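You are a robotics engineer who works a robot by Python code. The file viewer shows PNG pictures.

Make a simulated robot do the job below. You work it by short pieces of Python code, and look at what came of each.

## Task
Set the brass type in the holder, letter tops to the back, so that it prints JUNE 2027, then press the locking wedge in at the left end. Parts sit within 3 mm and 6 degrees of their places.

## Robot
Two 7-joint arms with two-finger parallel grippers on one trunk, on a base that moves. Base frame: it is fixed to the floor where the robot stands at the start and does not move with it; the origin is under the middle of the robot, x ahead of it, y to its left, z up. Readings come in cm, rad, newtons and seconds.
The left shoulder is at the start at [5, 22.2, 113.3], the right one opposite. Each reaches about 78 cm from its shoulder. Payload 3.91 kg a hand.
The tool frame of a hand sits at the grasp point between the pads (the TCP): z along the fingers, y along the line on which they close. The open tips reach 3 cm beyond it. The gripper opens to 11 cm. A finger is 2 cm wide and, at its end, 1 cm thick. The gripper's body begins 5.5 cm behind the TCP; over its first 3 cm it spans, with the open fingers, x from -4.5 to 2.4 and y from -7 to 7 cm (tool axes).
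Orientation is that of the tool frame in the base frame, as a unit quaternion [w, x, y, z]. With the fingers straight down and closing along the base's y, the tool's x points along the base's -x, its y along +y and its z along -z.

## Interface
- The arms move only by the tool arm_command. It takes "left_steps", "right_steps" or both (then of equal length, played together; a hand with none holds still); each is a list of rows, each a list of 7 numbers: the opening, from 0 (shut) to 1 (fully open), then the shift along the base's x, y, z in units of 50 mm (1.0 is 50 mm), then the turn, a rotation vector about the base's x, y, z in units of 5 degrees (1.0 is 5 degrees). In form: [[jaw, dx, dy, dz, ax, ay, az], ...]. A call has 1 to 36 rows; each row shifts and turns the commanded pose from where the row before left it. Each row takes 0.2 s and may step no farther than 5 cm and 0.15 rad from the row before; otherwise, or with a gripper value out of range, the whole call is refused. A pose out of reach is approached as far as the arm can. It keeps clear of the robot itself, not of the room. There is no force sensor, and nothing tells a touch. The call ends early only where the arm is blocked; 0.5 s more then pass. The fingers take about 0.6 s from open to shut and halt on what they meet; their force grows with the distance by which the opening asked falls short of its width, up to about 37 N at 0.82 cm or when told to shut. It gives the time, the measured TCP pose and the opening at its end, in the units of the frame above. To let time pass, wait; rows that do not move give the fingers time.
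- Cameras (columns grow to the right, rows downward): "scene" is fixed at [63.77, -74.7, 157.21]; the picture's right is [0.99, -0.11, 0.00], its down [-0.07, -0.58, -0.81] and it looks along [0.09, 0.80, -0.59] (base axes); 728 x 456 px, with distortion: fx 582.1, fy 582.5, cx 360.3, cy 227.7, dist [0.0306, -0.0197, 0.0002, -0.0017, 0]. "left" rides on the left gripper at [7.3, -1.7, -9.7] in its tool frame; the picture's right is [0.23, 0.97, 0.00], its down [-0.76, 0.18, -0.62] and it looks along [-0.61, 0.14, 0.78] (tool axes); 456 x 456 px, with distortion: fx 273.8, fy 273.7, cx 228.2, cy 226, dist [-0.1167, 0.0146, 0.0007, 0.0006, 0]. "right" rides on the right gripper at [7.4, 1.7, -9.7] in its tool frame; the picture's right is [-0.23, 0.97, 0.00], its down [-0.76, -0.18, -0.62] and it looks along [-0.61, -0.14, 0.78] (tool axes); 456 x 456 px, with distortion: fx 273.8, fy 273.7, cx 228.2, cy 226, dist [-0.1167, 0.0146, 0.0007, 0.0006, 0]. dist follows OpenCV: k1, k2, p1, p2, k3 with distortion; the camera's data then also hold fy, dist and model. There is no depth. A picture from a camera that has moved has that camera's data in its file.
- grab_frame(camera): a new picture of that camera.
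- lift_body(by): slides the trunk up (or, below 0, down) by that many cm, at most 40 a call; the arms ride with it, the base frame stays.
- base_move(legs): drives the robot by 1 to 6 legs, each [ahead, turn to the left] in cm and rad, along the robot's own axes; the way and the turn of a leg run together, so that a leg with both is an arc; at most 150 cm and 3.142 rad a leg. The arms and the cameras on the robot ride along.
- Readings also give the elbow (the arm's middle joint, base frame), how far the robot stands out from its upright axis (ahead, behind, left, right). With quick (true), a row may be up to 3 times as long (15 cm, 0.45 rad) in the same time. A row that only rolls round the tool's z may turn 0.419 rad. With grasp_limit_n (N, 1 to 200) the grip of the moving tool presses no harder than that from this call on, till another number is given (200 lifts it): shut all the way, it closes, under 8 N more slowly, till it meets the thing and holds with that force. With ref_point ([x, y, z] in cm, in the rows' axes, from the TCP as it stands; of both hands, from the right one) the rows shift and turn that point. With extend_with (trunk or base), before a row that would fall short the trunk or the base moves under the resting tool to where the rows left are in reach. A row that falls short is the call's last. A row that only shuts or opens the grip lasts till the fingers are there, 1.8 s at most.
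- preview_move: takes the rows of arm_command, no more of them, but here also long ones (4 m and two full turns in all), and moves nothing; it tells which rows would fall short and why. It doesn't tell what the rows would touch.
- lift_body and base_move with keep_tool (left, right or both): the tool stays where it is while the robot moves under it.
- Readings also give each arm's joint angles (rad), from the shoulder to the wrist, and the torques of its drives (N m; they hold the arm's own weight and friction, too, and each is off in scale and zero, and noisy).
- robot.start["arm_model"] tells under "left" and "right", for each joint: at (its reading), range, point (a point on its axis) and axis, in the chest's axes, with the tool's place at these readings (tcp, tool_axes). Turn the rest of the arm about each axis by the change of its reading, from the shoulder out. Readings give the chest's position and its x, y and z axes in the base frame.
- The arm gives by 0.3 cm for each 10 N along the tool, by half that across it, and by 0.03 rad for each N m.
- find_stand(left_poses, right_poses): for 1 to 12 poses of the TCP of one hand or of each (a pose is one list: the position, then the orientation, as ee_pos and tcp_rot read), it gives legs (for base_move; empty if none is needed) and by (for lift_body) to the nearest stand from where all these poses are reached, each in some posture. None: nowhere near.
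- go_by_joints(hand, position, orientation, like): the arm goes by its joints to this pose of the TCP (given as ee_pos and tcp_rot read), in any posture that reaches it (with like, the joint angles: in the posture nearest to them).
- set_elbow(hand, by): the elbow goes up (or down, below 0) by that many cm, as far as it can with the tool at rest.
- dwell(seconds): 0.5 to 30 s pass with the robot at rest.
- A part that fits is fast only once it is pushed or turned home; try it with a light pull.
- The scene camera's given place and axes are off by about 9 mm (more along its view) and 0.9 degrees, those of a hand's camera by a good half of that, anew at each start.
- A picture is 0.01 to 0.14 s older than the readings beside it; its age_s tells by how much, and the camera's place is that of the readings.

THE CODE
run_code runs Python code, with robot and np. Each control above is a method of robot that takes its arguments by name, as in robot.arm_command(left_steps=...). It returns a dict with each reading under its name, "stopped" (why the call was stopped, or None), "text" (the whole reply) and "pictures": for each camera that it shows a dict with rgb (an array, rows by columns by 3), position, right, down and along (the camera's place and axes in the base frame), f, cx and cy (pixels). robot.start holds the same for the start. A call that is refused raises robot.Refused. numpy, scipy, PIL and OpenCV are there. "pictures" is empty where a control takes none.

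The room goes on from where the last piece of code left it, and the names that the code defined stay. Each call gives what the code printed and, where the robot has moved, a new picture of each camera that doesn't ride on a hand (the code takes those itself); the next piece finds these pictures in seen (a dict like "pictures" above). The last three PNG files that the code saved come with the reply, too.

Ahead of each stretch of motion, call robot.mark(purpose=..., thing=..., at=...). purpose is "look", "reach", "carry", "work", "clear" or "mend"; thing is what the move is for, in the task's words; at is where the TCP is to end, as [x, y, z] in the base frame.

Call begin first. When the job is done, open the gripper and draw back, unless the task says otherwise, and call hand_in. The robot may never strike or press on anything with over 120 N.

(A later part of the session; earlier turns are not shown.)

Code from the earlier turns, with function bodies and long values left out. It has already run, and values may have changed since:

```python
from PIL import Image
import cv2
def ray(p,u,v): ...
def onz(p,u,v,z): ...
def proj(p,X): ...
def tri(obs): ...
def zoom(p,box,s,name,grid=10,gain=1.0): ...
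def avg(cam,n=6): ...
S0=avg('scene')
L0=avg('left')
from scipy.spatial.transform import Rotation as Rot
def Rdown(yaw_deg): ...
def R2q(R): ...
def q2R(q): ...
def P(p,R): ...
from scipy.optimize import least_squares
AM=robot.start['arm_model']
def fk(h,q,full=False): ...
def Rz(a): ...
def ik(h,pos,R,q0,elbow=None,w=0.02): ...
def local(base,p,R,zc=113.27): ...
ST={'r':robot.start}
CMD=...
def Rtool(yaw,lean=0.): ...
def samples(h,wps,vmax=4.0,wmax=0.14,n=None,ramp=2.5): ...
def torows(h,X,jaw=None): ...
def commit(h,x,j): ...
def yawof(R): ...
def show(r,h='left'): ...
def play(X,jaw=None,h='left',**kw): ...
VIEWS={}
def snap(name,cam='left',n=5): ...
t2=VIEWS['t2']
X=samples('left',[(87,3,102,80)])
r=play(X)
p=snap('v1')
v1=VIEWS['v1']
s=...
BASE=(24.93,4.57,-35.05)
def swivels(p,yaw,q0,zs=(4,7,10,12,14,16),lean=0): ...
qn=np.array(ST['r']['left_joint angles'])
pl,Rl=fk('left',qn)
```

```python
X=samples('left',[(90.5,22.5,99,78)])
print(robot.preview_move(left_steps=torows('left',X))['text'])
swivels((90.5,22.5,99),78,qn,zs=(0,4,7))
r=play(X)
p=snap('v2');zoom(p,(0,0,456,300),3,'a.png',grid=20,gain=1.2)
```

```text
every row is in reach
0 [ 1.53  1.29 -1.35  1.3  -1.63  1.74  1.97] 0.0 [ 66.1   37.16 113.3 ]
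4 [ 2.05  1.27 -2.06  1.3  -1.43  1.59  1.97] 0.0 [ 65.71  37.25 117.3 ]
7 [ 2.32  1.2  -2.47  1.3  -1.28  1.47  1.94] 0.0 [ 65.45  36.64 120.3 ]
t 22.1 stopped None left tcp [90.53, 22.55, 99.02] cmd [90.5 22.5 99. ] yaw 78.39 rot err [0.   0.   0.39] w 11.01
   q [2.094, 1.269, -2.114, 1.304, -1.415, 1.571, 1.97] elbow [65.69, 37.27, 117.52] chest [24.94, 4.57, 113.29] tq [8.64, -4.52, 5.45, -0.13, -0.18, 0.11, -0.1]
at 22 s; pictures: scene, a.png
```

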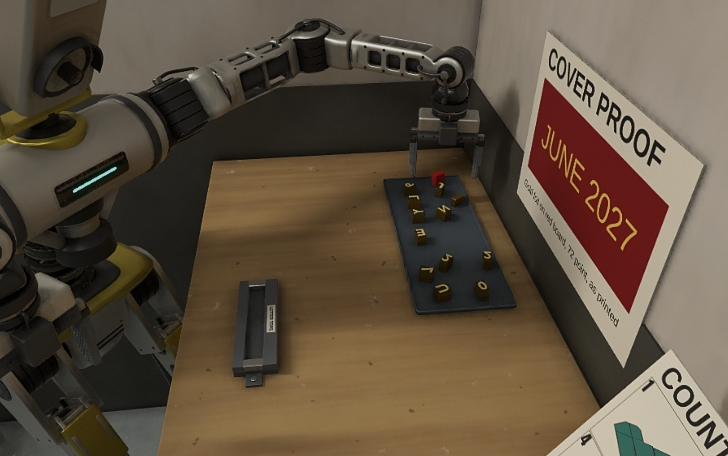

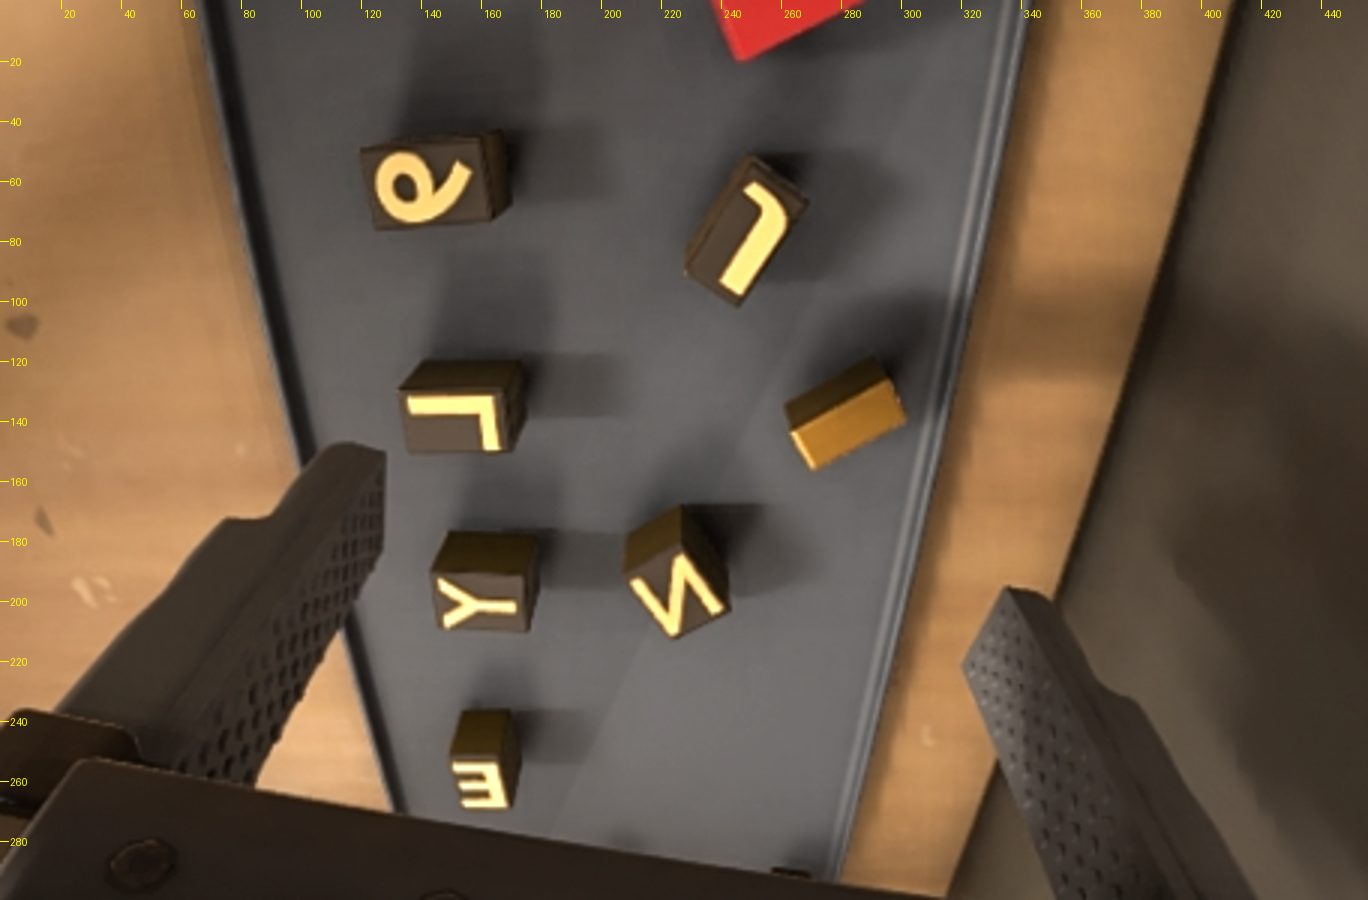

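```python
v2=VIEWS['v2']
L0['tcp']=np.array(robot.start['left_ee_pos']);L0['Rt']=q2R(robot.start['left_tcp_rot']);VIEWS['L0']=L0
def mount(p):
    Rc=np.array([p['right'],p['down'],p['along']]).T
    return p['Rt'].T@(p['position']-p['tcp']),p['Rt'].T@Rc
for k in ['L0','t1','t2','t3','t4','v1','v2']:
    m=mount(VIEWS[k]);print(k,m[0],np.round(m[1].T.ravel(),4).tolist())
tip=np.array([[1,-5.5,3],[-1,-5.5,3],[1,5.5,3],[-1,5.5,3]])
print(proj(v2,v2['tcp']+tip@v2['Rt'].T))
a=zoom(VIEWS['t3'],(60,135,140,275),7,None,gain=1.5);b=zoom(VIEWS['t3'],(310,180,420,320),7,None,gain=1.5)
im=Image.new('RGB',(a.width+b.width,a.height));im.paste(a,(0,0));im.paste(b,(a.width,0));im.save('a.png')
def ortho(p,box,z,res):
    x0,x1,y0,y1=box
    xs=np.arange(x1,x0,-res);ys=np.arange(y1,y0,-res)   # up = +x, left = +y
    Y,X=np.meshgrid(ys,xs);Pw=np.c_[X.ravel(),Y.ravel(),np.full(X.size,z)]
    Xc=(Pw-p['position'])@np.array([p['right'],p['down'],p['along']]).T
    n=Xc[:,:2]/np.maximum(Xc[:,2:],1e-3);r2=(n**2).sum(1);k1,k2,p1,p2,k3=p['dist']
    g=1+k1*r2+k2*r2**2
    u=p['f']*(n[:,0]*g+2*p1*n[:,0]*n[:,1]+p2*(r2+2*n[:,0]**2))+p['cx'];v=p['fy']*(n[:,1]*g+p1*(r2+2*n[:,1]**2)+2*p2*n[:,0]*n[:,1])+p['cy']
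    u[(r2>2.5)]=-10
    return cv2.remap(p['rgb'],u.reshape(X.shape).astype('f4'),v.reshape(X.shape).astype('f4'),cv2.INTER_CUBIC)
ims=[ortho(VIEWS[k],(40,104,-42,48),88,0.125) for k in ['t1','t2','t3','t4','v1','v2']]
Image.fromarray(np.vstack([np.hstack(ims[0:2]),np.hstack(ims[2:4]),np.hstack(ims[4:6])])).save('b.png')
```

```text
L0 [ 7.25 -1.62 -9.83] [0.226, 0.9742, -0.0004, -0.7613, 0.1764, -0.624, -0.6077, 0.1414, 0.7814]
t1 [ 7.17 -1.91 -9.67] [0.2257, 0.9743, 0.0001, -0.7621, 0.1766, -0.6229, -0.6068, 0.1405, 0.7823]
t2 [ 7.42 -1.64 -9.64] [0.2293, 0.9733, 0.0013, -0.7634, 0.1806, -0.6201, -0.6039, 0.1412, 0.7845]
t3 [ 7.46 -1.53 -9.86] [0.2263, 0.974, 0.0015, -0.7605, 0.1778, -0.6246, -0.6086, 0.1402, 0.781]
t4 [ 7.12 -1.8  -9.74] [0.2264, 0.9741, 0.0008, -0.7615, 0.1776, -0.6233, -0.6073, 0.1405, 0.782]
v1 [ 7.26 -1.56 -9.79] [0.2262, 0.974, -0.0006, -0.7631, 0.1768, -0.6215, -0.6053, 0.1411, 0.7834]
v2 [ 7.43 -1.62 -9.65] [0.2249, 0.9744, 0.0002, -0.76, 0.1756, -0.6257, -0.6098, 0.1406, 0.78]
[[123.12 151.4 ]
 [122.99 185.4 ]
 [328.17 193.63]
 [313.51 221.6 ]]
at 22 s; pictures: a.png, b.png
```

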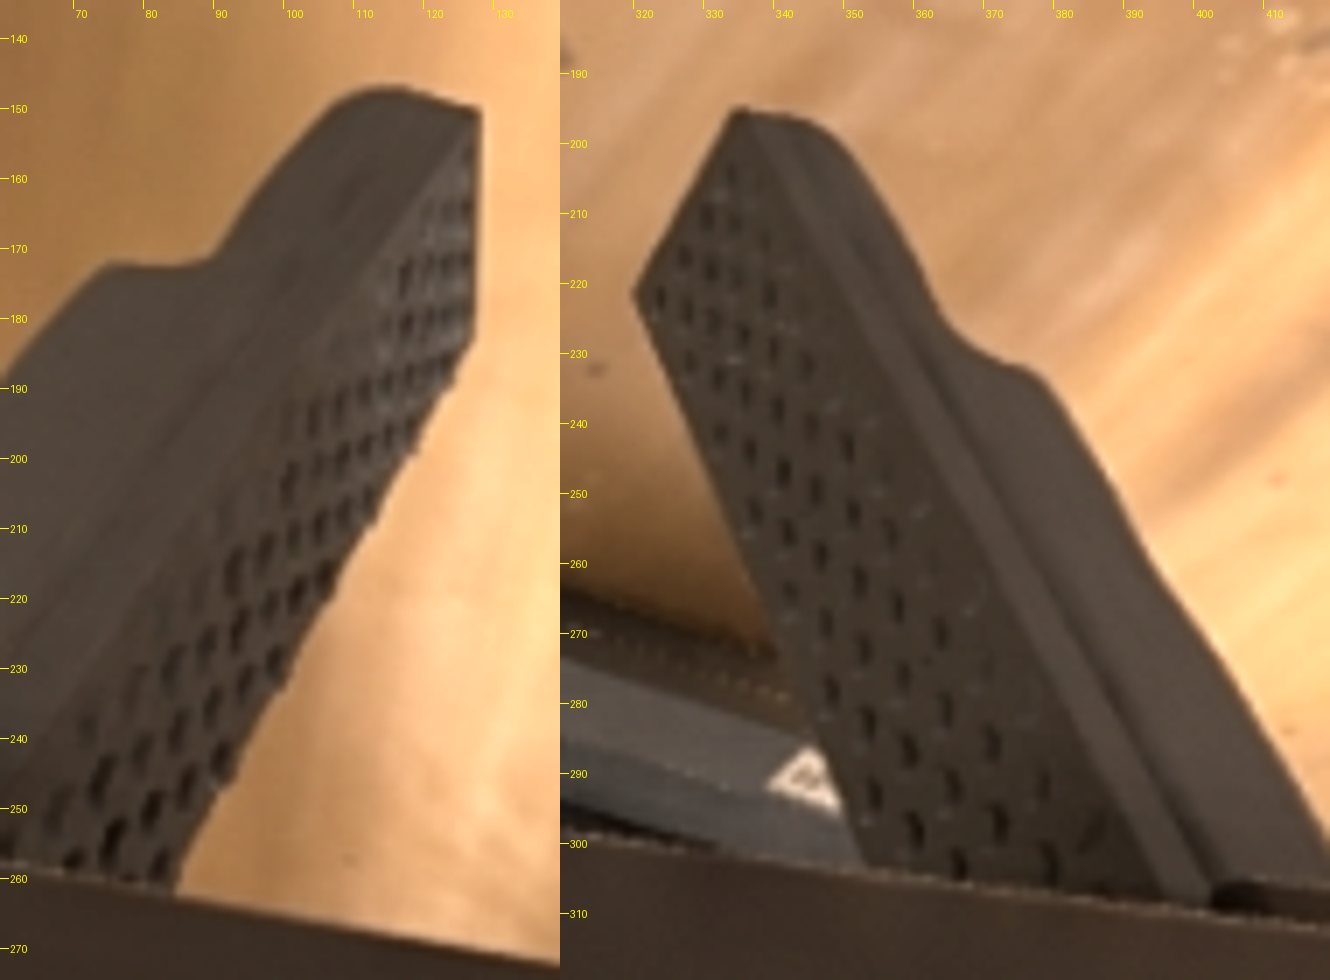

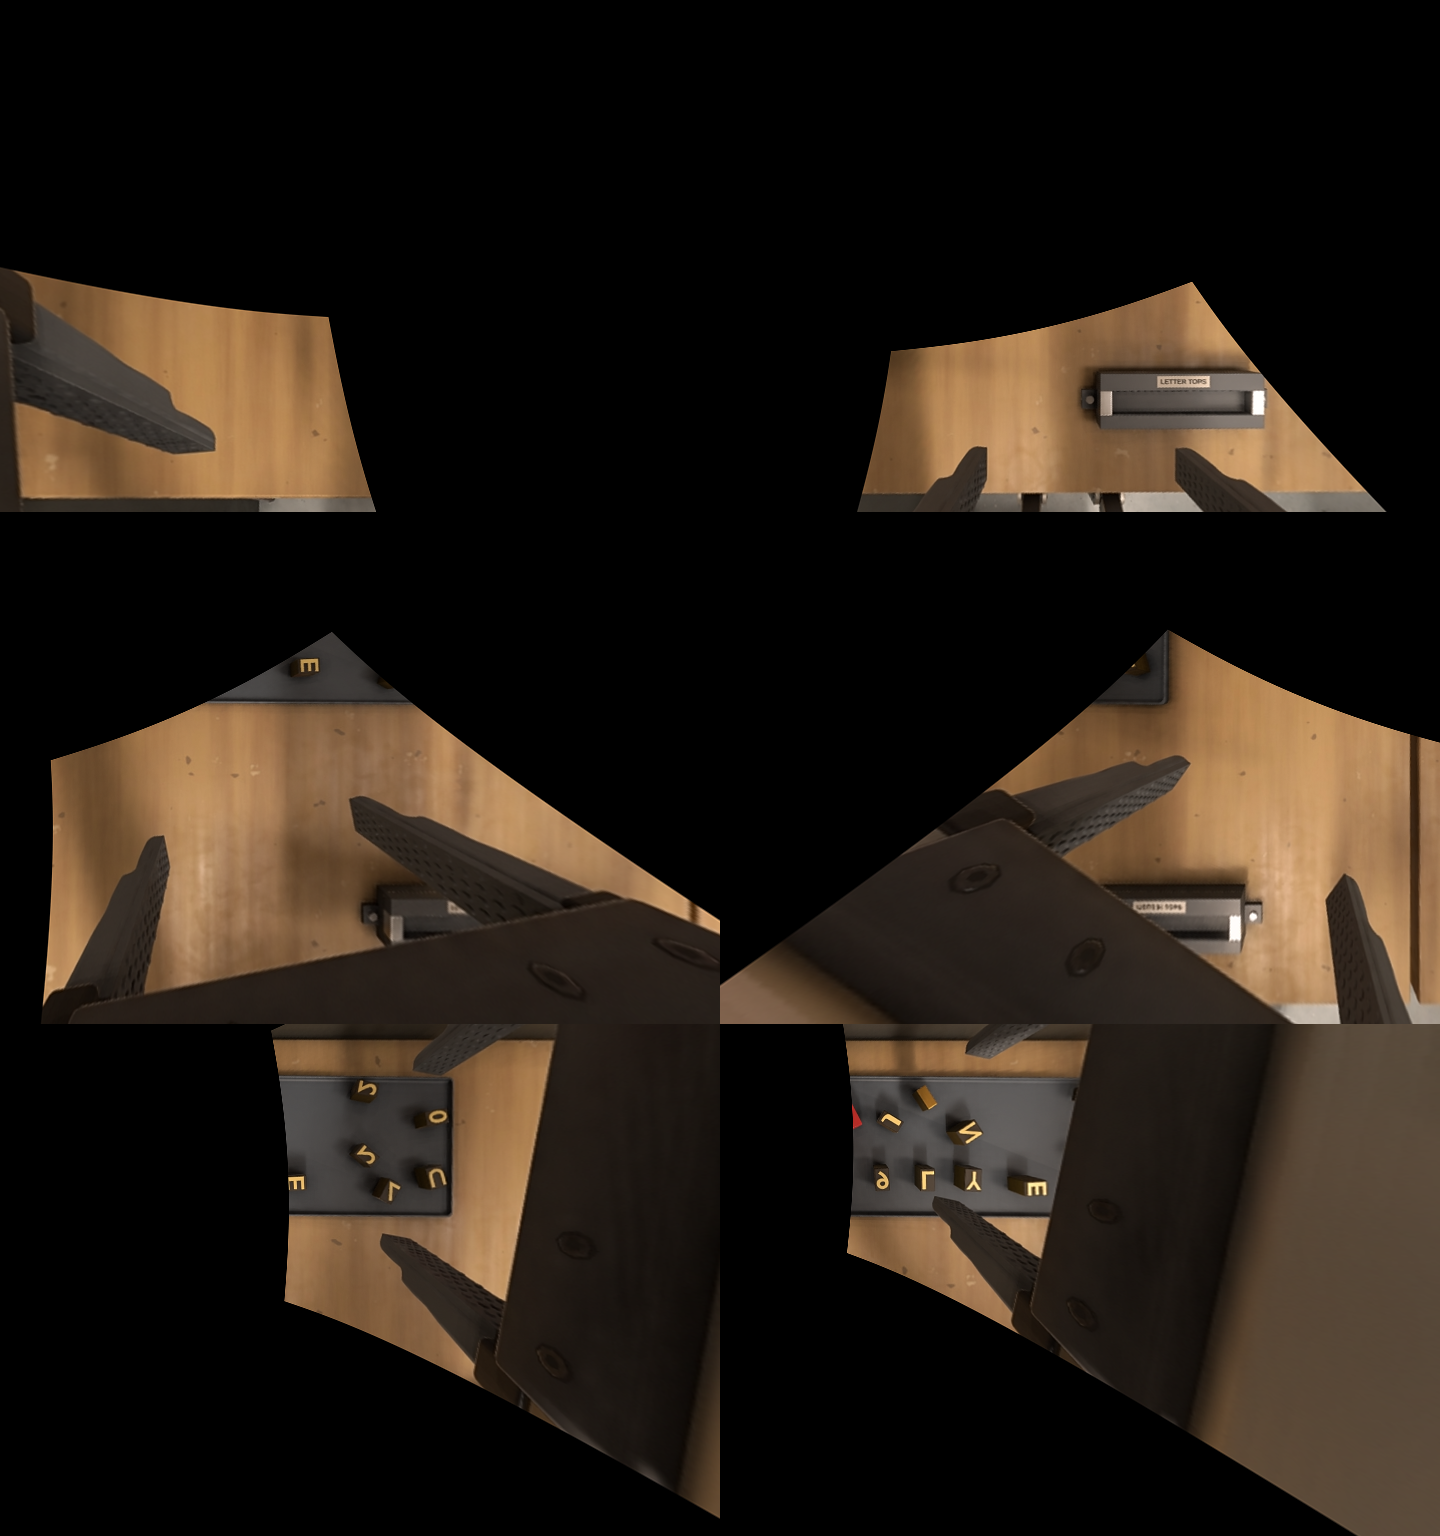

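```python
ks=['L0','t1','t2','t3','t4','v1','v2']
M0p=np.array([7.3,-1.68,-9.73]);M0R=Rot.from_matrix(np.array([mount(VIEWS[k])[1] for k in ks])).mean().as_matrix()
def tcp_from_cam(p):
    Rc=np.array([p['right'],p['down'],p['along']]).T
    Rt=Rot.from_matrix(Rc@M0R.T).as_matrix();return p['position']-Rt@M0p,Rt
for k in ks:
    p=VIEWS[k];t,R=tcp_from_cam(p);print(k,t,p['tcp'],p.get('cmd',[0])[0],np.degrees(Rot.from_matrix(R@Rdown(yawof(R)).T).as_rotvec()),round(yawof(R),2))
# table mask per view: wood colour
from scipy import ndimage as ndi
def woodmask(a):
    a=cv2.GaussianBlur(a,(0,0),3).astype(float);return (a[...,0]>100)&(a[...,0]>1.5*a[...,2])&(a[...,1]>.55*a[...,0])
BOX=(40,104,-42,48);RES=0.06
OR={k:ortho(VIEWS[k],BOX,88,RES) for k in ks[1:]+['L0']}
def feat(a):
    g=np.log(a.astype('f4').sum(2)+30);return cv2.GaussianBlur(g,(0,0),1.5)-cv2.GaussianBlur(g,(0,0),7)
FT={k:feat(a) for k,a in OR.items()};MK={k:ndi.binary_erosion(woodmask(a),iterations=16) for k,a in OR.items()}
tracks=[];used=[]
for k in ['v2','v1','t2','t3','t4','t1']:
    g=FT[k];c=cv2.cornerMinEigenVal(g,11,3)*MK[k]
    pk=np.argwhere((c==ndi.maximum_filter(c,31))&(c>1.2e-5))
    for i,j in pk:
        w=np.array([BOX[1]-i*RES,BOX[3]-j*RES,88])
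        if any(np.linalg.norm(w-u)<1.2 for u in used) or min(i,j)<35 or i>g.shape[0]-36 or j>g.shape[1]-36: continue
        T=g[i-13:i+14,j-13:j+14];tr=[(k,*proj(VIEWS[k],w)[0])]
        for k2 in OR:
            if k2==k or not MK[k2][i,j]: continue
            m=cv2.matchTemplate(FT[k2][i-33:i+34,j-33:j+34],T,cv2.TM_CCOEFF_NORMED);a,b=np.unravel_index(m.argmax(),m.shape)
            if m[a,b]>.8 and 0<a<40 and 0<b<40:
                da=.5*(m[a-1,b]-m[a+1,b])/(m[a-1,b]-2*m[a,b]+m[a+1,b]);db=.5*(m[a,b-1]-m[a,b+1])/(m[a,b-1]-2*m[a,b]+m[a,b+1])
                w2=w-np.array([a+da-20,b+db-20,0])*RES;tr.append((k2,*proj(VIEWS[k2],w2)[0]))
        if len(tr)>1: tracks.append((w,tr));used.append(w)
for w,tr in tracks: print(w,[(t[0],(onz(VIEWS[t[0]],t[1],t[2],88)-w)[:2].round(2).tolist()) for t in tr])
```

```text
L0 [ 23.82  14.78 118.94] [ 23.76  14.71 118.84] 0 [-0.05 -0.05 -0.  ] 179.98
t1 [ 37.05  10.2  113.04] [ 36.83  10.05 113.11] [ 37.  10. 113.] [0.13 0.18 0.  ] -84.94
t2 [ 54.13   5.27 105.12] [ 53.97   5.31 105.23] [ 54.   5. 105.] [ 0.1  -0.09  0.  ] 0.05
t3 [ 71.42  19.57 105.15] [ 71.25  19.68 105.01] [ 54.   5. 105.] [ 0.03  0.01 -0.  ] 11.59
t4 [ 72.09 -21.93 105.17] [ 72.17 -22.13 105.16] [ 54.   5. 105.] [-0.01 -0.11  0.  ] -35.17
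v1 [ 86.98   3.12 101.84] [ 86.86   3.16 101.8 ] [ 87.   3. 102.] [-0.11  0.05 -0.  ] 79.85
v2 [90.61 22.63 98.96] [90.53 22.55 99.02] [90.5 22.5 99. ] [-0.19 -0.02  0.  ] 78.31
[100.76   8.46  88.  ] [('v2', [-0.0, -0.0]), ('v1', [0.11, -0.14])]
[100.76   6.78  88.  ] [('v2', [-0.0, -0.0]), ('v1', [0.06, -0.36])]
[99.32 11.04 88.  ] [('v2', [-0.0, -0.0]), ('v1', [0.07, -0.15])]
[78.86 10.62 88.  ] [('v2', [-0.0, -0.0]), ('v1', [0.31, -0.38])]
[73.4  24.48 88.  ] [('v2', [-0.0, -0.0]), ('t3', [1.09, -0.3])]
[73.34 21.18 88.  ] [('v2', [-0.0, -0.0]), ('t3', [-0.2, -0.5])]
[71.48 16.98 88.  ] [('v2', [-0.0, -0.0]), ('t3', [-0.22, -0.48])]
[99.44  6.24 88.  ] [('v1', [-0.0, -0.0]), ('v2', [-0.09, 0.19])]
[99.02  7.8  88.  ] [('v1', [-0.0, -0.0]), ('v2', [-0.05, 0.4])]
[77.06  3.66 88.  ] [('v1', [0.0, -0.0]), ('t3', [-0.22, -0.4])]
[76.58  5.46 88.  ] [('v1', [0.0, -0.0]), ('t3', [-0.24, -0.4])]
[ 75.32 -12.3   88.  ] [('v1', [0.0, -0.0]), ('t4', [-0.1, -0.42])]
[71.78 10.38 88.  ] [('v1', [0.0, -0.0]), ('t3', [-0.18, -0.36])]
[71.6   3.06 88.  ] [('v1', [0.0, -0.0]), ('t3', [-0.23, -0.45])]
[70.1 11.4 88. ] [('v1', [0.0, -0.0]), ('t4', [-0.22, 0.23])]
[66.02 -6.66 88.  ] [('t2', [-0.0, -0.0]), ('t4', [0.79, 0.15])]
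[65.   -3.36 88.  ] [('t2', [-0.0, -0.0]), ('t4', [-0.01, 0.02])]
[ 64.7  -10.62  88.  ] [('t2', [-0.0, -0.0]), ('t3', [0.83, 0.01]), ('t4', [-0.51, 0.12])]
[63.74  1.02 88.  ] [('t2', [-0.0, -0.0]), ('L0', [0.63, 0.47])]
[58.04  5.1  88.  ] [('t2', [-0.0, -0.0]), ('L0', [-0.37, 0.11])]
[53.72  8.28 88.  ] [('t2', [-0.0, -0.0]), ('t1', [-0.34, -0.01]), ('t3', [-0.15, 0.05]), ('L0', [-0.32, 0.14])]
[53.6  26.52 88.  ] [('t2', [-0.0, -0.0]), ('t3', [-0.5, 0.55])]
[50.42  8.82 88.  ] [('t2', [-0.0, -0.0]), ('t1', [-0.33, -0.02]), ('t3', [-0.15, 0.06]), ('L0', [-0.34, 0.15])]
[49.46 18.96 88.  ] [('t2', [-0.0, -0.0]), ('t1', [-0.29, -0.05]), ('L0', [-0.29, 0.13])]
[ 49.46 -18.12  88.  ] [('t2', [-0.0, -0.0]), ('L0', [0.63, 1.16])]
[ 49.1  -19.62  88.  ] [('t2', [-0.0, 0.0]), ('L0', [-0.07, 0.42])]
[ 47.36 -15.84  88.  ] [('t2', [-0.0, -0.0]), ('L0', [-0.41, 0.14])]
[ 46.94 -20.88  88.  ] [('t2', [-0.0, 0.0]), ('t4', [-0.12, 0.09]), ('L0', [-0.43, 0.15])]
[46.64 26.58 88.  ] [('t2', [-0.0, -0.0]), ('L0', [-0.31, 0.14])]
[46.1 12.6 88. ] [('t2', [-0.0, -0.0]), ('L0', [-0.5, -0.17])]
[43.46 23.28 88.  ] [('t2', [-0.0, -0.0]), ('t1', [-0.58, -1.03]), ('L0', [-0.66, -0.1])]
[43.46  8.58 88.  ] [('t2', [-0.0, -0.0]), ('L0', [-0.64, -0.8])]
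[78.74  7.92 88.  ] [('t3', [-0.0, 0.0]), ('v1', [0.1, 0.37])]
[78.74  2.52 88.  ] [('t3', [-0.0, 0.0]), ('v1', [0.01, 0.46])]
[78.68  6.54 88.  ] [('t3', [-0.0, 0.0]), ('v1', [-0.02, 0.38])]
[78.68  4.02 88.  ] [('t3', [-0.0, 0.0]), ('v1', [0.19, 0.39])]
[74.54  4.14 88.  ] [('t3', [-0.0, 0.0]), ('t4', [-0.71, -0.01]), ('v1', [0.34, 0.34])]
[71.66 -0.36 88.  ] [('t3', [-0.0, -0.0]), ('v1', [0.33, 0.37])]
[71.12 18.48 88.  ] [('t3', [-0.0, -0.0]), ('v2', [0.25, 0.43])]
[ 66.08 -11.64  88.  ] [('t3', [-0.0, -0.0]), ('t4', [0.04, 0.14])]
[ 65.42 -13.8   88.  ] [('t3', [-0.0, -0.0]), ('t4', [-0.01, 0.06])]
[63.14 22.38 88.  ] [('t3', [0.0, -0.0]), ('L0', [-1.06, -1.09])]
[62.48 13.68 88.  ] [('t3', [0.0, -0.0]), ('t1', [-0.17, -0.08]), ('L0', [-0.19, 0.11])]
[ 62.36 -23.16  88.  ] [('t3', [-0.0, -0.0]), ('t4', [0.04, 0.14])]
[ 61.22 -20.22  88.  ] [('t3', [-0.0, -0.0]), ('t4', [0.07, 0.12])]
[59.66 24.12 88.  ] [('t3', [0.0, -0.0]), ('L0', [0.52, 0.66])]
[57.14 26.34 88.  ] [('t3', [0.0, -0.0]), ('t1', [-0.18, -0.22]), ('L0', [-0.23, -0.02])]
[54.44 17.4  88.  ] [('t3', [0.0, -0.0]), ('t1', [-0.41, -0.17]), ('L0', [-0.26, 0.0])]
[53.42 11.16 88.  ] [('t3', [0.0, -0.0]), ('t2', [0.03, -0.1])]
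[53.12  4.26 88.  ] [('t3', [0.0, -0.0]), ('t2', [0.17, -0.02])]
[52.04 16.92 88.  ] [('t3', [0.0, -0.0]), ('L0', [-0.91, -0.19])]
[50.36 21.48 88.  ] [('t3', [0.0, -0.0]), ('t2', [0.15, -0.35])]
[50.06 16.98 88.  ] [('t3', [0.0, -0.0]), ('t1', [0.25, 1.09]), ('t2', [0.62, 1.15])]
[78.08 -0.96 88.  ] [('t4', [-0.0, 0.0]), ('t3', [0.92, 0.43])]
[74.3  -9.84 88.  ] [('t4', [-0.0, 0.0]), ('v1', [-0.65, -0.31])]
[74.18 -4.26 88.  ] [('t4', [-0.0, 0.0]), ('t3', [-0.08, -0.11])]
[73.88 -3.06 88.  ] [('t4', [-0.0, 0.0]), ('t3', [-0.05, -0.14])]
[ 73.16 -11.04  88.  ] [('t4', [-0.0, 0.0]), ('v1', [0.0, 0.67])]
[64.16 -1.62 88.  ] [('t4', [-0.0, 0.0]), ('t2', [0.59, -0.19])]
[ 63.2  -16.62  88.  ] [('t4', [-0.0, 0.0]), ('t3', [-0.07, -0.1])]
[62.9  -4.08 88.  ] [('t4', [-0.0, 0.0]), ('t2', [0.21, -0.16]), ('L0', [-0.79, -0.04])]
[ 60.86 -24.6   88.  ] [('t4', [-0.0, 0.0]), ('t3', [0.01, -0.17])]
[ 60.2  -11.94  88.  ] [('t4', [-0.0, 0.0]), ('t2', [-1.15, -0.49])]
[ 50.48 -22.68  88.  ] [('t4', [-0.0, 0.0]), ('t2', [0.13, 0.0])]
[ 48.2  -23.04  88.  ] [('t4', [-0.0, 0.0]), ('t2', [0.11, -0.15])]
[ 46.7  -24.96  88.  ] [('t4', [-0.0, 0.0]), ('t2', [-0.0, 0.06])]
[ 45.32 -22.2   88.  ] [('t4', [-0.0, 0.0]), ('t2', [0.02, -0.11])]
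[ 43.82 -19.68  88.  ] [('t4', [-0.0, 0.0]), ('t2', [-0.36, 0.12])]
[63.98 14.88 88.  ] [('t1', [0.0, -0.0]), ('L0', [0.43, 0.23])]
[63.5   9.36 88.  ] [('t1', [0.0, -0.0]), ('L0', [0.86, 0.09])]
[63.32 10.62 88.  ] [('t1', [0.0, -0.0]), ('L0', [0.95, 0.29])]
[44.12 33.54 88.  ] [('t1', [0.0, 0.0]), ('L0', [-0.15, 0.3])]
[43.7  12.12 88.  ] [('t1', [0.0, -0.0]), ('L0', [0.01, 0.19])]
[42.98 33.12 88.  ] [('t1', [0.0, 0.0]), ('L0', [-0.09, 0.3])]
[42.92 30.84 88.  ] [('t1', [0.0, 0.0]), ('L0', [-0.07, 0.39])]
[42.8  28.56 88.  ] [('t1', [0.0, 0.0]), ('L0', [-0.03, 0.25])]
[42.74 20.88 88.  ] [('t1', [0.0, -0.0]), ('L0', [-0.04, -0.59])]
[42.74 17.1  88.  ] [('t1', [0.0, -0.0]), ('L0', [-0.0, 0.21])]
[42.74 15.3  88.  ] [('t1', [0.0, -0.0]), ('L0', [-0.01, 0.16])]
[42.68 19.26 88.  ] [('t1', [0.0, -0.0]), ('L0', [-0.0, 1.08])]
at 22 s; pictures: none, as the robot has not moved
```

```python
INTR=dict(f=273.8,fy=273.7,cx=228.2,cy=226.0,dist=np.array([-0.1167,0.0146,0.0007,0.0006,0]))
def pj(Xc,I=INTR):
    n=Xc[...,:2]/Xc[...,2:];r2=(n**2).sum(-1);k1,k2,p1,p2,k3=I['dist'];g=1+k1*r2+k2*r2**2
    return np.stack([I['f']*(n[...,0]*g+2*p1*n[...,0]*n[...,1]+p2*(r2+2*n[...,0]**2))+I['cx'],I['fy']*(n[...,1]*g+p1*(r2+2*n[...,1]**2)+2*p2*n[...,0]*n[...,1])+I['cy']],-1)
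for k,p in VIEWS.items():
    if k[0]!='s': p['raw']=tcp_from_cam(p)
def ba(ks,ptracks,ftracks,verbose=True,loss='soft_l1'):
    nv=len(ks);ix={k:i for i,k in enumerate(ks)}
    x0=np.r_[np.zeros(6),88.,np.zeros(6*nv),np.ravel([w[:2] for w,_ in ptracks]),np.ravel([w for w,_ in ftracks]),1.0,3.0,5.505]
    o1=7+6*nv;o2=o1+2*len(ptracks);o3=o2+3*len(ftracks)
    obs=[(ix[k],i,u,v) for i,(w,tr) in enumerate(ptracks+ftracks) for k,u,v in tr if k in ix]
    vi=np.array([o[0] for o in obs]);pi=np.array([o[1] for o in obs]);uv=np.array([o[2:] for o in obs])
    T0=np.array([VIEWS[k]['raw'][0] for k in ks]);R0_=np.array([VIEWS[k]['raw'][1] for k in ks])
    def un(x):
        mp=M0p+x[:3];mR=Rot.from_rotvec(x[3:6]).as_matrix()@M0R;d=x[7:o1].reshape(nv,6)
        T=T0+d[:,:3];R=Rot.from_rotvec(d[:,3:]).as_matrix()@R0_
        Pt=np.r_[np.c_[x[o1:o2].reshape(-1,2),np.full(len(ptracks),x[6])],x[o2:o3].reshape(-1,3)]
        return mp,mR,T,R,Pt,d
    def f(x):
        mp,mR,T,R,Pt,d=un(x);hw,tz,hy=x[o3:]
        Xt=np.einsum('nij,ni->nj',R[vi],Pt[pi]-T[vi]);e=(pj((Xt-mp)@mR)-uv)/0.4
        tp=np.array([[hw,-hy,tz],[-hw,-hy,tz],[hw,hy,tz],[-hw,hy,tz]])
        et=(pj((tp-mp)@mR)-np.array([[128.2,150.2],[127.3,183.3],[334,195],[319.9,221.3]]))/0.4
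        return np.r_[e.ravel(),et.ravel(),x[:3]/.4,x[3:6]/.007,(d[:,:3]/.08).ravel(),(d[:,3:]/.002).ravel(),(hw-1)/.04,(tz-3)/.04,(hy-5.505)/.04]
    s=least_squares(f,x0,loss=loss,x_scale='jac');mp,mR,T,R,Pt,d=un(s.x)
    res=np.linalg.norm(f(s.x)[:2*len(obs)].reshape(-1,2),axis=1)*.4
    C=np.linalg.pinv(s.jac.T@s.jac);sd=np.sqrt(np.diag(C))
    if verbose:
        print('mount',mp,'+-',sd[:3],'rot',np.degrees(s.x[3:6]),'+-',np.degrees(sd[3:6]),'table',round(s.x[6],3),round(sd[6],3),'pad',s.x[o3:],'tipres',f(s.x)[2*len(obs):2*len(obs)+8]*.4)
        for k,dd in zip(ks,d): print('  ',k,dd[:3],np.degrees(dd[3:]))
        print('median res',np.median(res),len(obs))
    return dict(mp=mp,mR=mR,T=dict(zip(ks,T)),R=dict(zip(ks,R)),Pt=Pt,res=res,pi=pi,zt=s.x[6])
pt=[t for t in tracks if 43.8<t[0][0]<79 and abs(t[0][0]-78.7)>.3]
for th in (2.0,1.0,0.6):
    B=ba(ks,pt,[],verbose=th<.7,loss='cauchy' if th>1.5 else 'soft_l1')
    pt=[t for i,t in enumerate(pt) if B['res'][B['pi']==i].max()<th]
B=ba(ks,pt,[]);print(len(pt))
ims=[zoom(VIEWS['t3'],(370,0,430,60),8,None),zoom(v1,(165,0,225,60),8,None),zoom(v2,(130,225,190,285),8,None)]
im=Image.new('RGB',(480*3,480));[im.paste(a,(480*i,0)) for i,a in enumerate(ims)];im.save('a.png')
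zoom(v2,(200,0,320,220),6,'b.png',gain=1.6)
zoom(t2,(240,75,456,205),7,'c.png',gain=1.4)
```

```text
mount [ 7.23 -1.94 -9.56] +- [0.06 0.03 0.08] rot [ 0.01 -0.07 -0.36] +- [0.08 0.13 0.09] table 87.831 0.113 pad [0.95 3.   5.51] tipres [-0.06  0.18  0.02 -0.11  0.2  -0.23 -0.31  0.14]
   L0 [ 0.02  0.05 -0.  ] [ 0.04 -0.    0.05]
   t1 [-0.03 -0.02  0.04] [0.01 0.02 0.04]
   t2 [-0.02 -0.01  0.01] [-0.03 -0.01 -0.07]
   t3 [ 0.02  0.01 -0.07] [ 0.04 -0.01 -0.04]
   t4 [ 0.03 -0.   -0.05] [-0.01 -0.01  0.02]
   v1 [0.01 0.02 0.01] [-0.01 -0.    0.01]
   v2 [-0.03 -0.03  0.04] [-0.02  0.04  0.01]
median res 0.14844313874233248 79
mount [ 7.23 -1.95 -9.56] +- [0.06 0.03 0.08] rot [-0.   -0.07 -0.36] +- [0.08 0.13 0.09] table 87.832 0.113 pad [0.95 3.   5.51] tipres [-0.06  0.19  0.02 -0.11  0.21 -0.24 -0.31  0.13]
   L0 [ 0.02  0.04 -0.  ] [ 0.03 -0.01  0.04]
   t1 [-0.04 -0.02  0.04] [0.01 0.02 0.04]
   t2 [-0.02 -0.01  0.01] [-0.03 -0.01 -0.07]
   t3 [ 0.02  0.01 -0.08] [ 0.04 -0.02 -0.05]
   t4 [ 0.03 -0.   -0.05] [-0.01 -0.01  0.02]
   v1 [0.01 0.02 0.02] [-0.01 -0.    0.01]
   v2 [-0.03 -0.03  0.04] [-0.02  0.04  0.01]
median res 0.14876617797937436 76
34
at 22 s; pictures: a.png, b.png, c.png
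```

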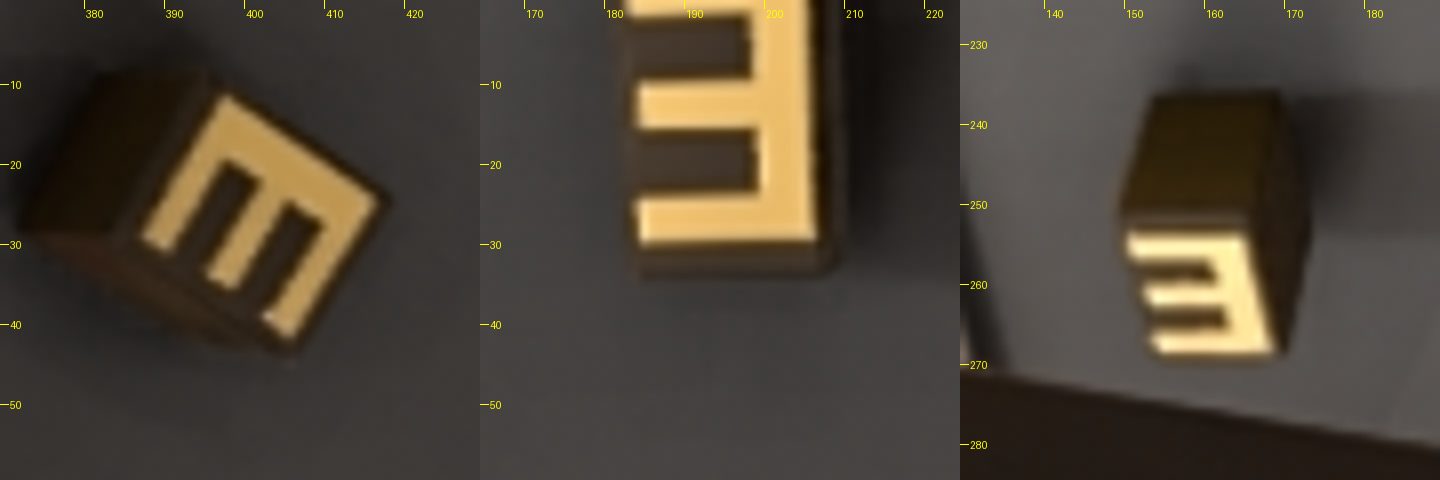

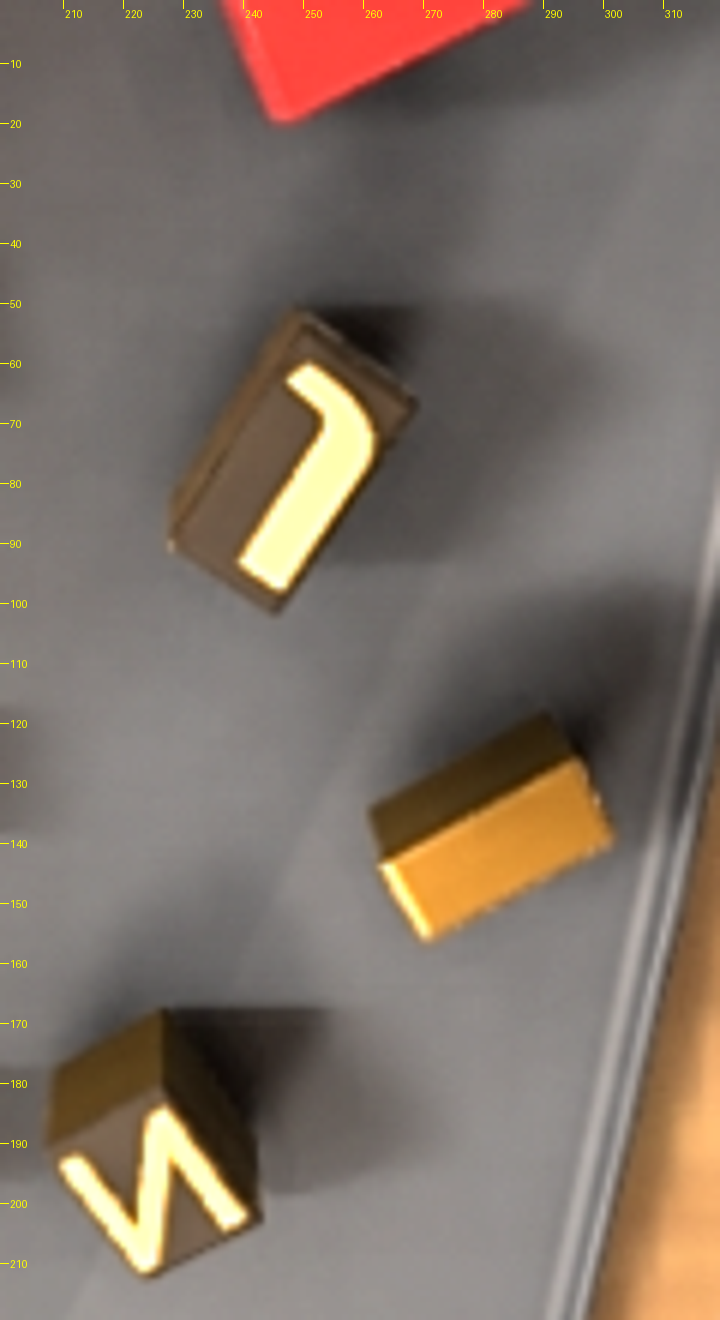

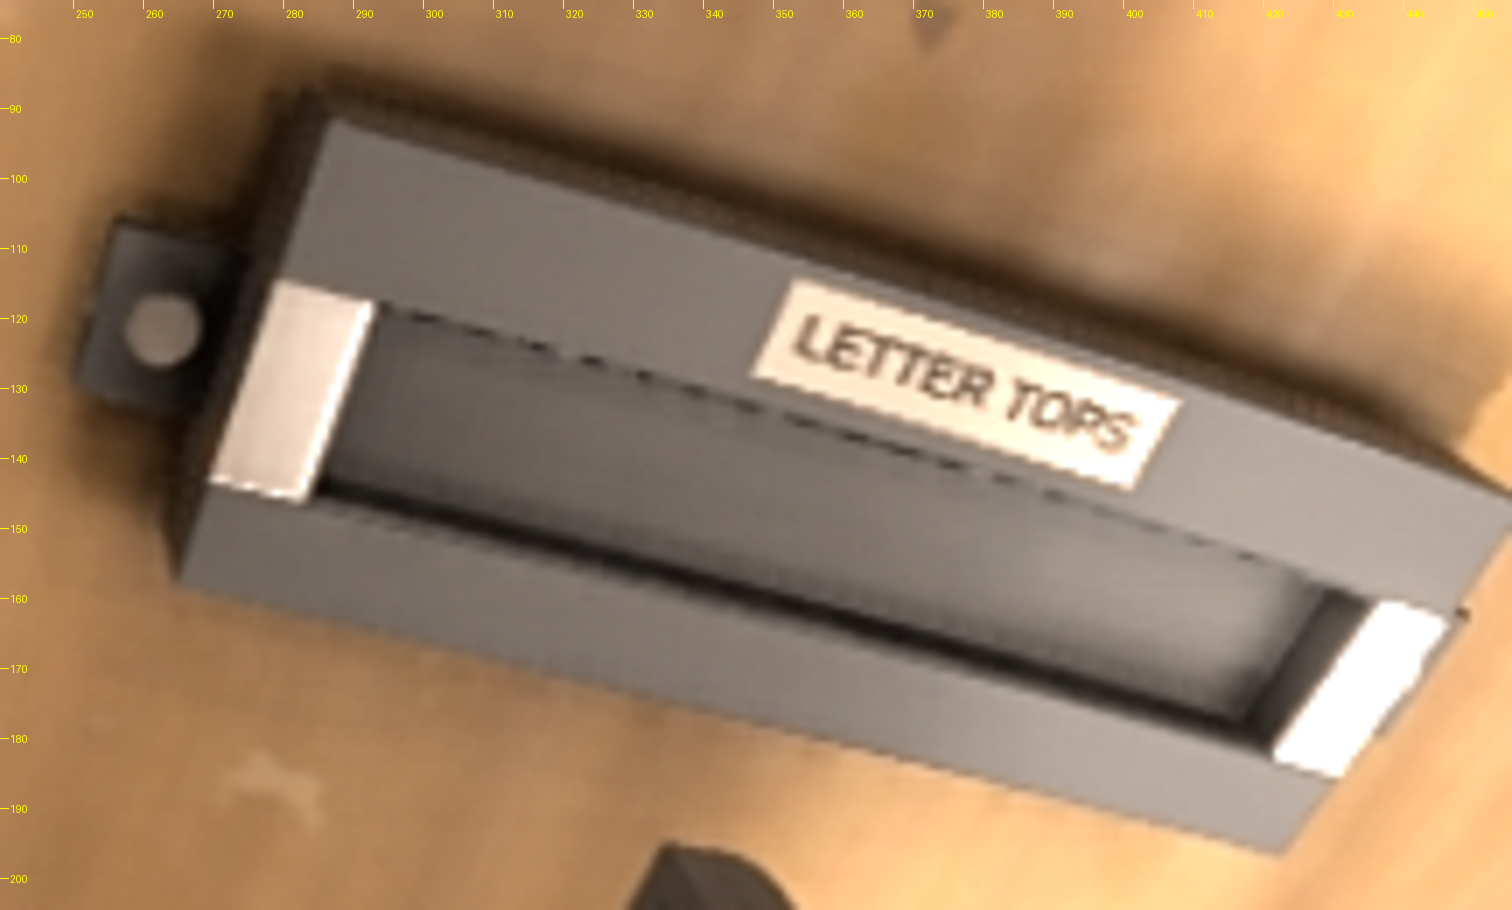

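```python
ft=[((85,10,91),[('t3',416.3,24.5),('v1',206.3,29.3),('v2',168.5,268.5)]),
((84,10,91),[('t3',405.8,42.3),('v1',184.6,29.7),('v2',153.7,268.6)]),
((85,12,91),[('t3',397.2,11.3),('v2',165,253.8)]),
((84,12,91),[('t3',386.8,29),('v2',150.3,253.6)]),
((51,1,90),[('t2',265.3,157.7),('L0',122.5,226)]),
((58,1,90),[('t2',287,91.3),('L0',123,250)]),
((51,-18,90),[('t2',422.5,196.7),('L0',21,208.5)])]
B=ba(ks,pt,ft);print(B['Pt'][-7:],B['res'][-16:])
def setcam(p,T,R):
    p['T']=T;p['R']=R;p['position']=T+R@B['mp'];Rc=R@B['mR'];p['right'],p['down'],p['along']=Rc.T
def applyB():
    for k in B['T']: setcam(VIEWS[k],B['T'][k],B['R'][k])
applyB()
zoom(VIEWS['t4'],(110,220,280,295),8,'a.png',gain=1.3)
zoom(VIEWS['t3'],(265,250,365,310),10,'b.png',gain=1.8)
```

```text
mount [ 7.22 -1.95 -9.56] +- [0.06 0.03 0.08] rot [-0.03 -0.05 -0.37] +- [0.08 0.13 0.09] table 87.819 0.112 pad [0.95 3.   5.51] tipres [-0.04  0.19  0.03 -0.1   0.23 -0.24 -0.29  0.12]
   L0 [ 0.03  0.03 -0.01] [ 0.04 -0.01  0.04]
   t1 [-0.04 -0.02  0.04] [0.02 0.02 0.04]
   t2 [-0.02 -0.01  0.02] [-0.02 -0.02 -0.08]
   t3 [ 0.02  0.02 -0.07] [ 0.05 -0.   -0.05]
   t4 [ 0.04 -0.01 -0.04] [-0.01 -0.01  0.03]
   v1 [-0.01  0.01 -0.  ] [-0.01 -0.01  0.02]
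   v2 [-0.01 -0.02  0.06] [-0.01  0.04  0.  ]
median res 0.1494147000399864 92
[[ 84.91  10.1   90.5 ]
 [ 83.47  10.02  90.52]
 [ 84.8   12.05  90.46]
 [ 83.41  11.98  90.43]
 [ 51.21   1.1   89.85]
 [ 57.56   1.14  89.76]
 [ 51.37 -17.76  89.91]] [0.1  0.06 0.22 0.28 0.33 0.22 0.02 0.03 0.15 0.19 0.04 0.07 0.03 0.08 0.32 1.74]
at 22 s; pictures: a.png, b.png
```

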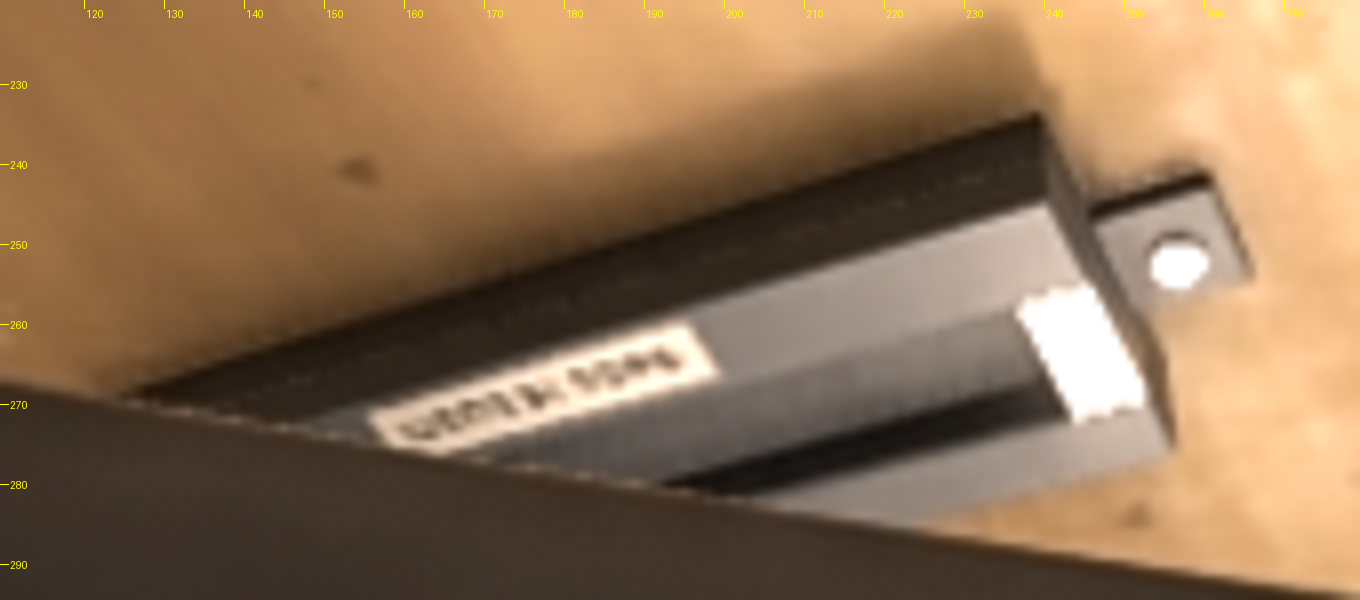

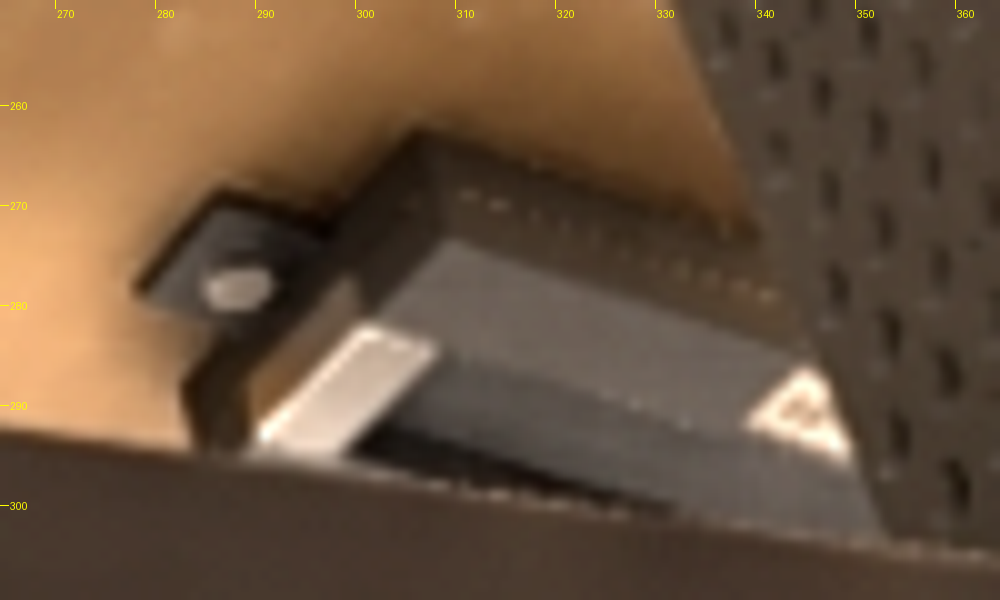

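```python
ft[-1]=((51,-18,90),[('t2',422.5,196.7),('t4',256.3,275.6)])
ft[-2]=((58,1,90),[('t2',287,91.3),('L0',123,250),('t3',309.3,273.3)])
ft+=[((57,-11,90),[('t2',408,131.8),('t4',195.5,259.6)]),((56,-11,90),[('t2',401,144.5),('t4',199.3,266.2)]),((57,-5,90),[('t2',352.8,114.3),('t4',155.3,270.8),('t3',345,286)]),((56,-5,90),[('t2',346.7,128.2),('t3',339.3,292.2)])]
B=ba(ks,pt,ft);applyB();print(B['Pt'][-7:])
t4=VIEWS['t4'];t3=VIEWS['t3']
print('end blocks t2',[onz(t2,*uv,89.8) for uv in [(279,114.5),(293.2,117.8),(283,146),(269.7,143.5),(437,160),(446.5,163),(431,185.5),(421,182.3)]])
print('end block t4',[onz(t4,*uv,89.8) for uv in [(236.5,258),(245.5,255),(253,270),(243.5,272.5)]])
print('floor front edge t2/t4',[onz(t2,350,160-4,z)[0] for z in (88.6,88.8,89)],[onz(t4,220,273,z)[0] for z in (88.6,88.8,89)])
for z in (90.3,):
  print('J',[onz(v2,*uv,z) for uv in [(250.5,54.5),(268.8,66.8),(245.3,102),(227.5,90.3)]])
  print('N',[onz(v2,*uv,z) for uv in [(226.3,180.7),(243.3,202.8),(223.5,212.5),(207.3,189.5)]])
for z in (88.1,): print('N foot',[onz(v2,*uv,z) for uv in [(226.6,167.7),(208,177.5),(242.3,189)]],'sp foot',[onz(v2,*uv,z) for uv in [(260.8,134.5),(290.5,118)]])
for z in (89.8,90,90.2): print('sp',[onz(v2,*uv,z) for uv in [(262.5,143),(295.8,125.5),(302,139.5),(270.8,156.3)]])
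print('wedge',[onz(v2,*uv,91) for uv in [(236.5,0),(245.3,20.5),(288,0)]])
t1=VIEWS['t1']
print('left wall',onz(t1,182,125,0),onz(t1,365,186,0),onz(L0,322,0,0),onz(L0,290,110,0),'table left',onz(L0,368,224,87.82),onz(L0,320,298,87.82))
print('back edge',onz(v1,440,0,87.82),onz(v1,363,213,87.82),onz(v2,410,0,87.82),onz(v2,355,190,87.82))
Image.fromarray(np.clip(ortho(v2,(81,98,8,33),90.4,0.02)*1.6,0,255).astype('u1')).save('a.png')
Image.fromarray(np.clip(ortho(v1,(81,98,-9,14),90.4,0.02)*1.6,0,255).astype('u1')).save('b.png')
```

```text
mount [ 7.23 -1.95 -9.57] +- [0.06 0.03 0.08] rot [-0.01 -0.08 -0.38] +- [0.08 0.12 0.09] table 87.843 0.11 pad [0.95 3.   5.51] tipres [-0.04  0.17  0.03 -0.12  0.21 -0.21 -0.31  0.15]
   L0 [0.02 0.04 0.  ] [ 0.02 -0.02  0.05]
   t1 [-0.04 -0.02  0.04] [0.01 0.02 0.04]
   t2 [-0.02 -0.01  0.01] [-0.02 -0.01 -0.05]
   t3 [ 0.02  0.02 -0.07] [ 0.03 -0.01 -0.06]
   t4 [ 0.03 -0.   -0.04] [-0.   -0.02  0.02]
   v1 [-0.01  0.01 -0.01] [-0.01 -0.01  0.01]
   v2 [-0.01 -0.03  0.05] [-0.01  0.04  0.  ]
median res 0.15934860702214987 102
[[ 51.23   1.1   89.89]
 [ 57.56   1.19  89.93]
 [ 51.46 -17.58  90.01]
 [ 57.41 -11.3   90.07]
 [ 56.12 -11.27  90.14]
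 [ 57.35  -5.26  89.99]
 [ 56.04  -5.23  90.15]]
end blocks t2 [array([55.5 ,  1.17, 89.8 ]), array([55.54, -0.17, 89.8 ]), array([52.76, -0.19, 89.8 ]), array([52.69,  1.12, 89.8 ]), array([ 55.71, -16.49,  89.8 ]), array([ 55.74, -17.82,  89.8 ]), array([ 52.89, -17.87,  89.8 ]), array([ 52.91, -16.41,  89.8 ])]
end block t4 [array([ 55.46, -16.2 ,  89.8 ]), array([ 55.54, -17.45,  89.8 ]), array([ 52.52, -17.45,  89.8 ]), array([ 52.52, -16.1 ,  89.8 ])]
floor front edge t2/t4 [np.float64(53.11849716328914), np.float64(53.18133404990094), np.float64(53.24417093651273)] [np.float64(52.36678087193006), np.float64(52.571844150606026), np.float64(52.77690742928199)]
J [array([91.49, 28.42, 90.3 ]), array([92.64, 27.79, 90.3 ]), array([91.36, 25.63, 90.3 ]), array([90.2 , 26.31, 90.3 ])]
N [array([90.31, 19.82, 90.3 ]), array([91.72, 17.85, 90.3 ]), array([90.16, 16.84, 90.3 ]), array([88.86, 19.  , 90.3 ])]
N foot [array([90.32, 19.8 , 88.1 ]), array([88.78, 18.85, 88.1 ]), array([91.73, 17.81, 88.1 ])] sp foot [array([92.85, 22.72, 88.1 ]), array([94.94, 24.09, 88.1 ])]
sp [array([92.81, 22.71, 89.8 ]), array([94.99, 24.09, 89.8 ]), array([95.61, 23.1 , 89.8 ]), array([93.53, 21.71, 89.8 ])]
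sp [array([92.78, 22.79, 90.  ]), array([94.94, 24.15, 90.  ]), array([95.55, 23.18, 90.  ]), array([93.49, 21.8 , 90.  ])]
sp [array([92.75, 22.87, 90.2 ]), array([94.89, 24.22, 90.2 ]), array([95.49, 23.25, 90.2 ]), array([93.46, 21.89, 90.2 ])]
wedge [array([90.53, 31.14, 91.  ]), array([91.04, 30.18, 91.  ]), array([93.22, 31.28, 91.  ])]
left wall [46.32 47.82  0.  ] [-52.08  47.76   0.  ] [-0.41 45.72  0.  ] [43.77 48.31  0.  ] table left [41.4  46.78 87.82] [65.15 47.81 87.82]
back edge [101.69  13.98  87.82] [101.98  -5.58  87.82] [101.67  32.36  87.82] [101.93  17.96  87.82]
at 22 s; pictures: a.png, b.png
```

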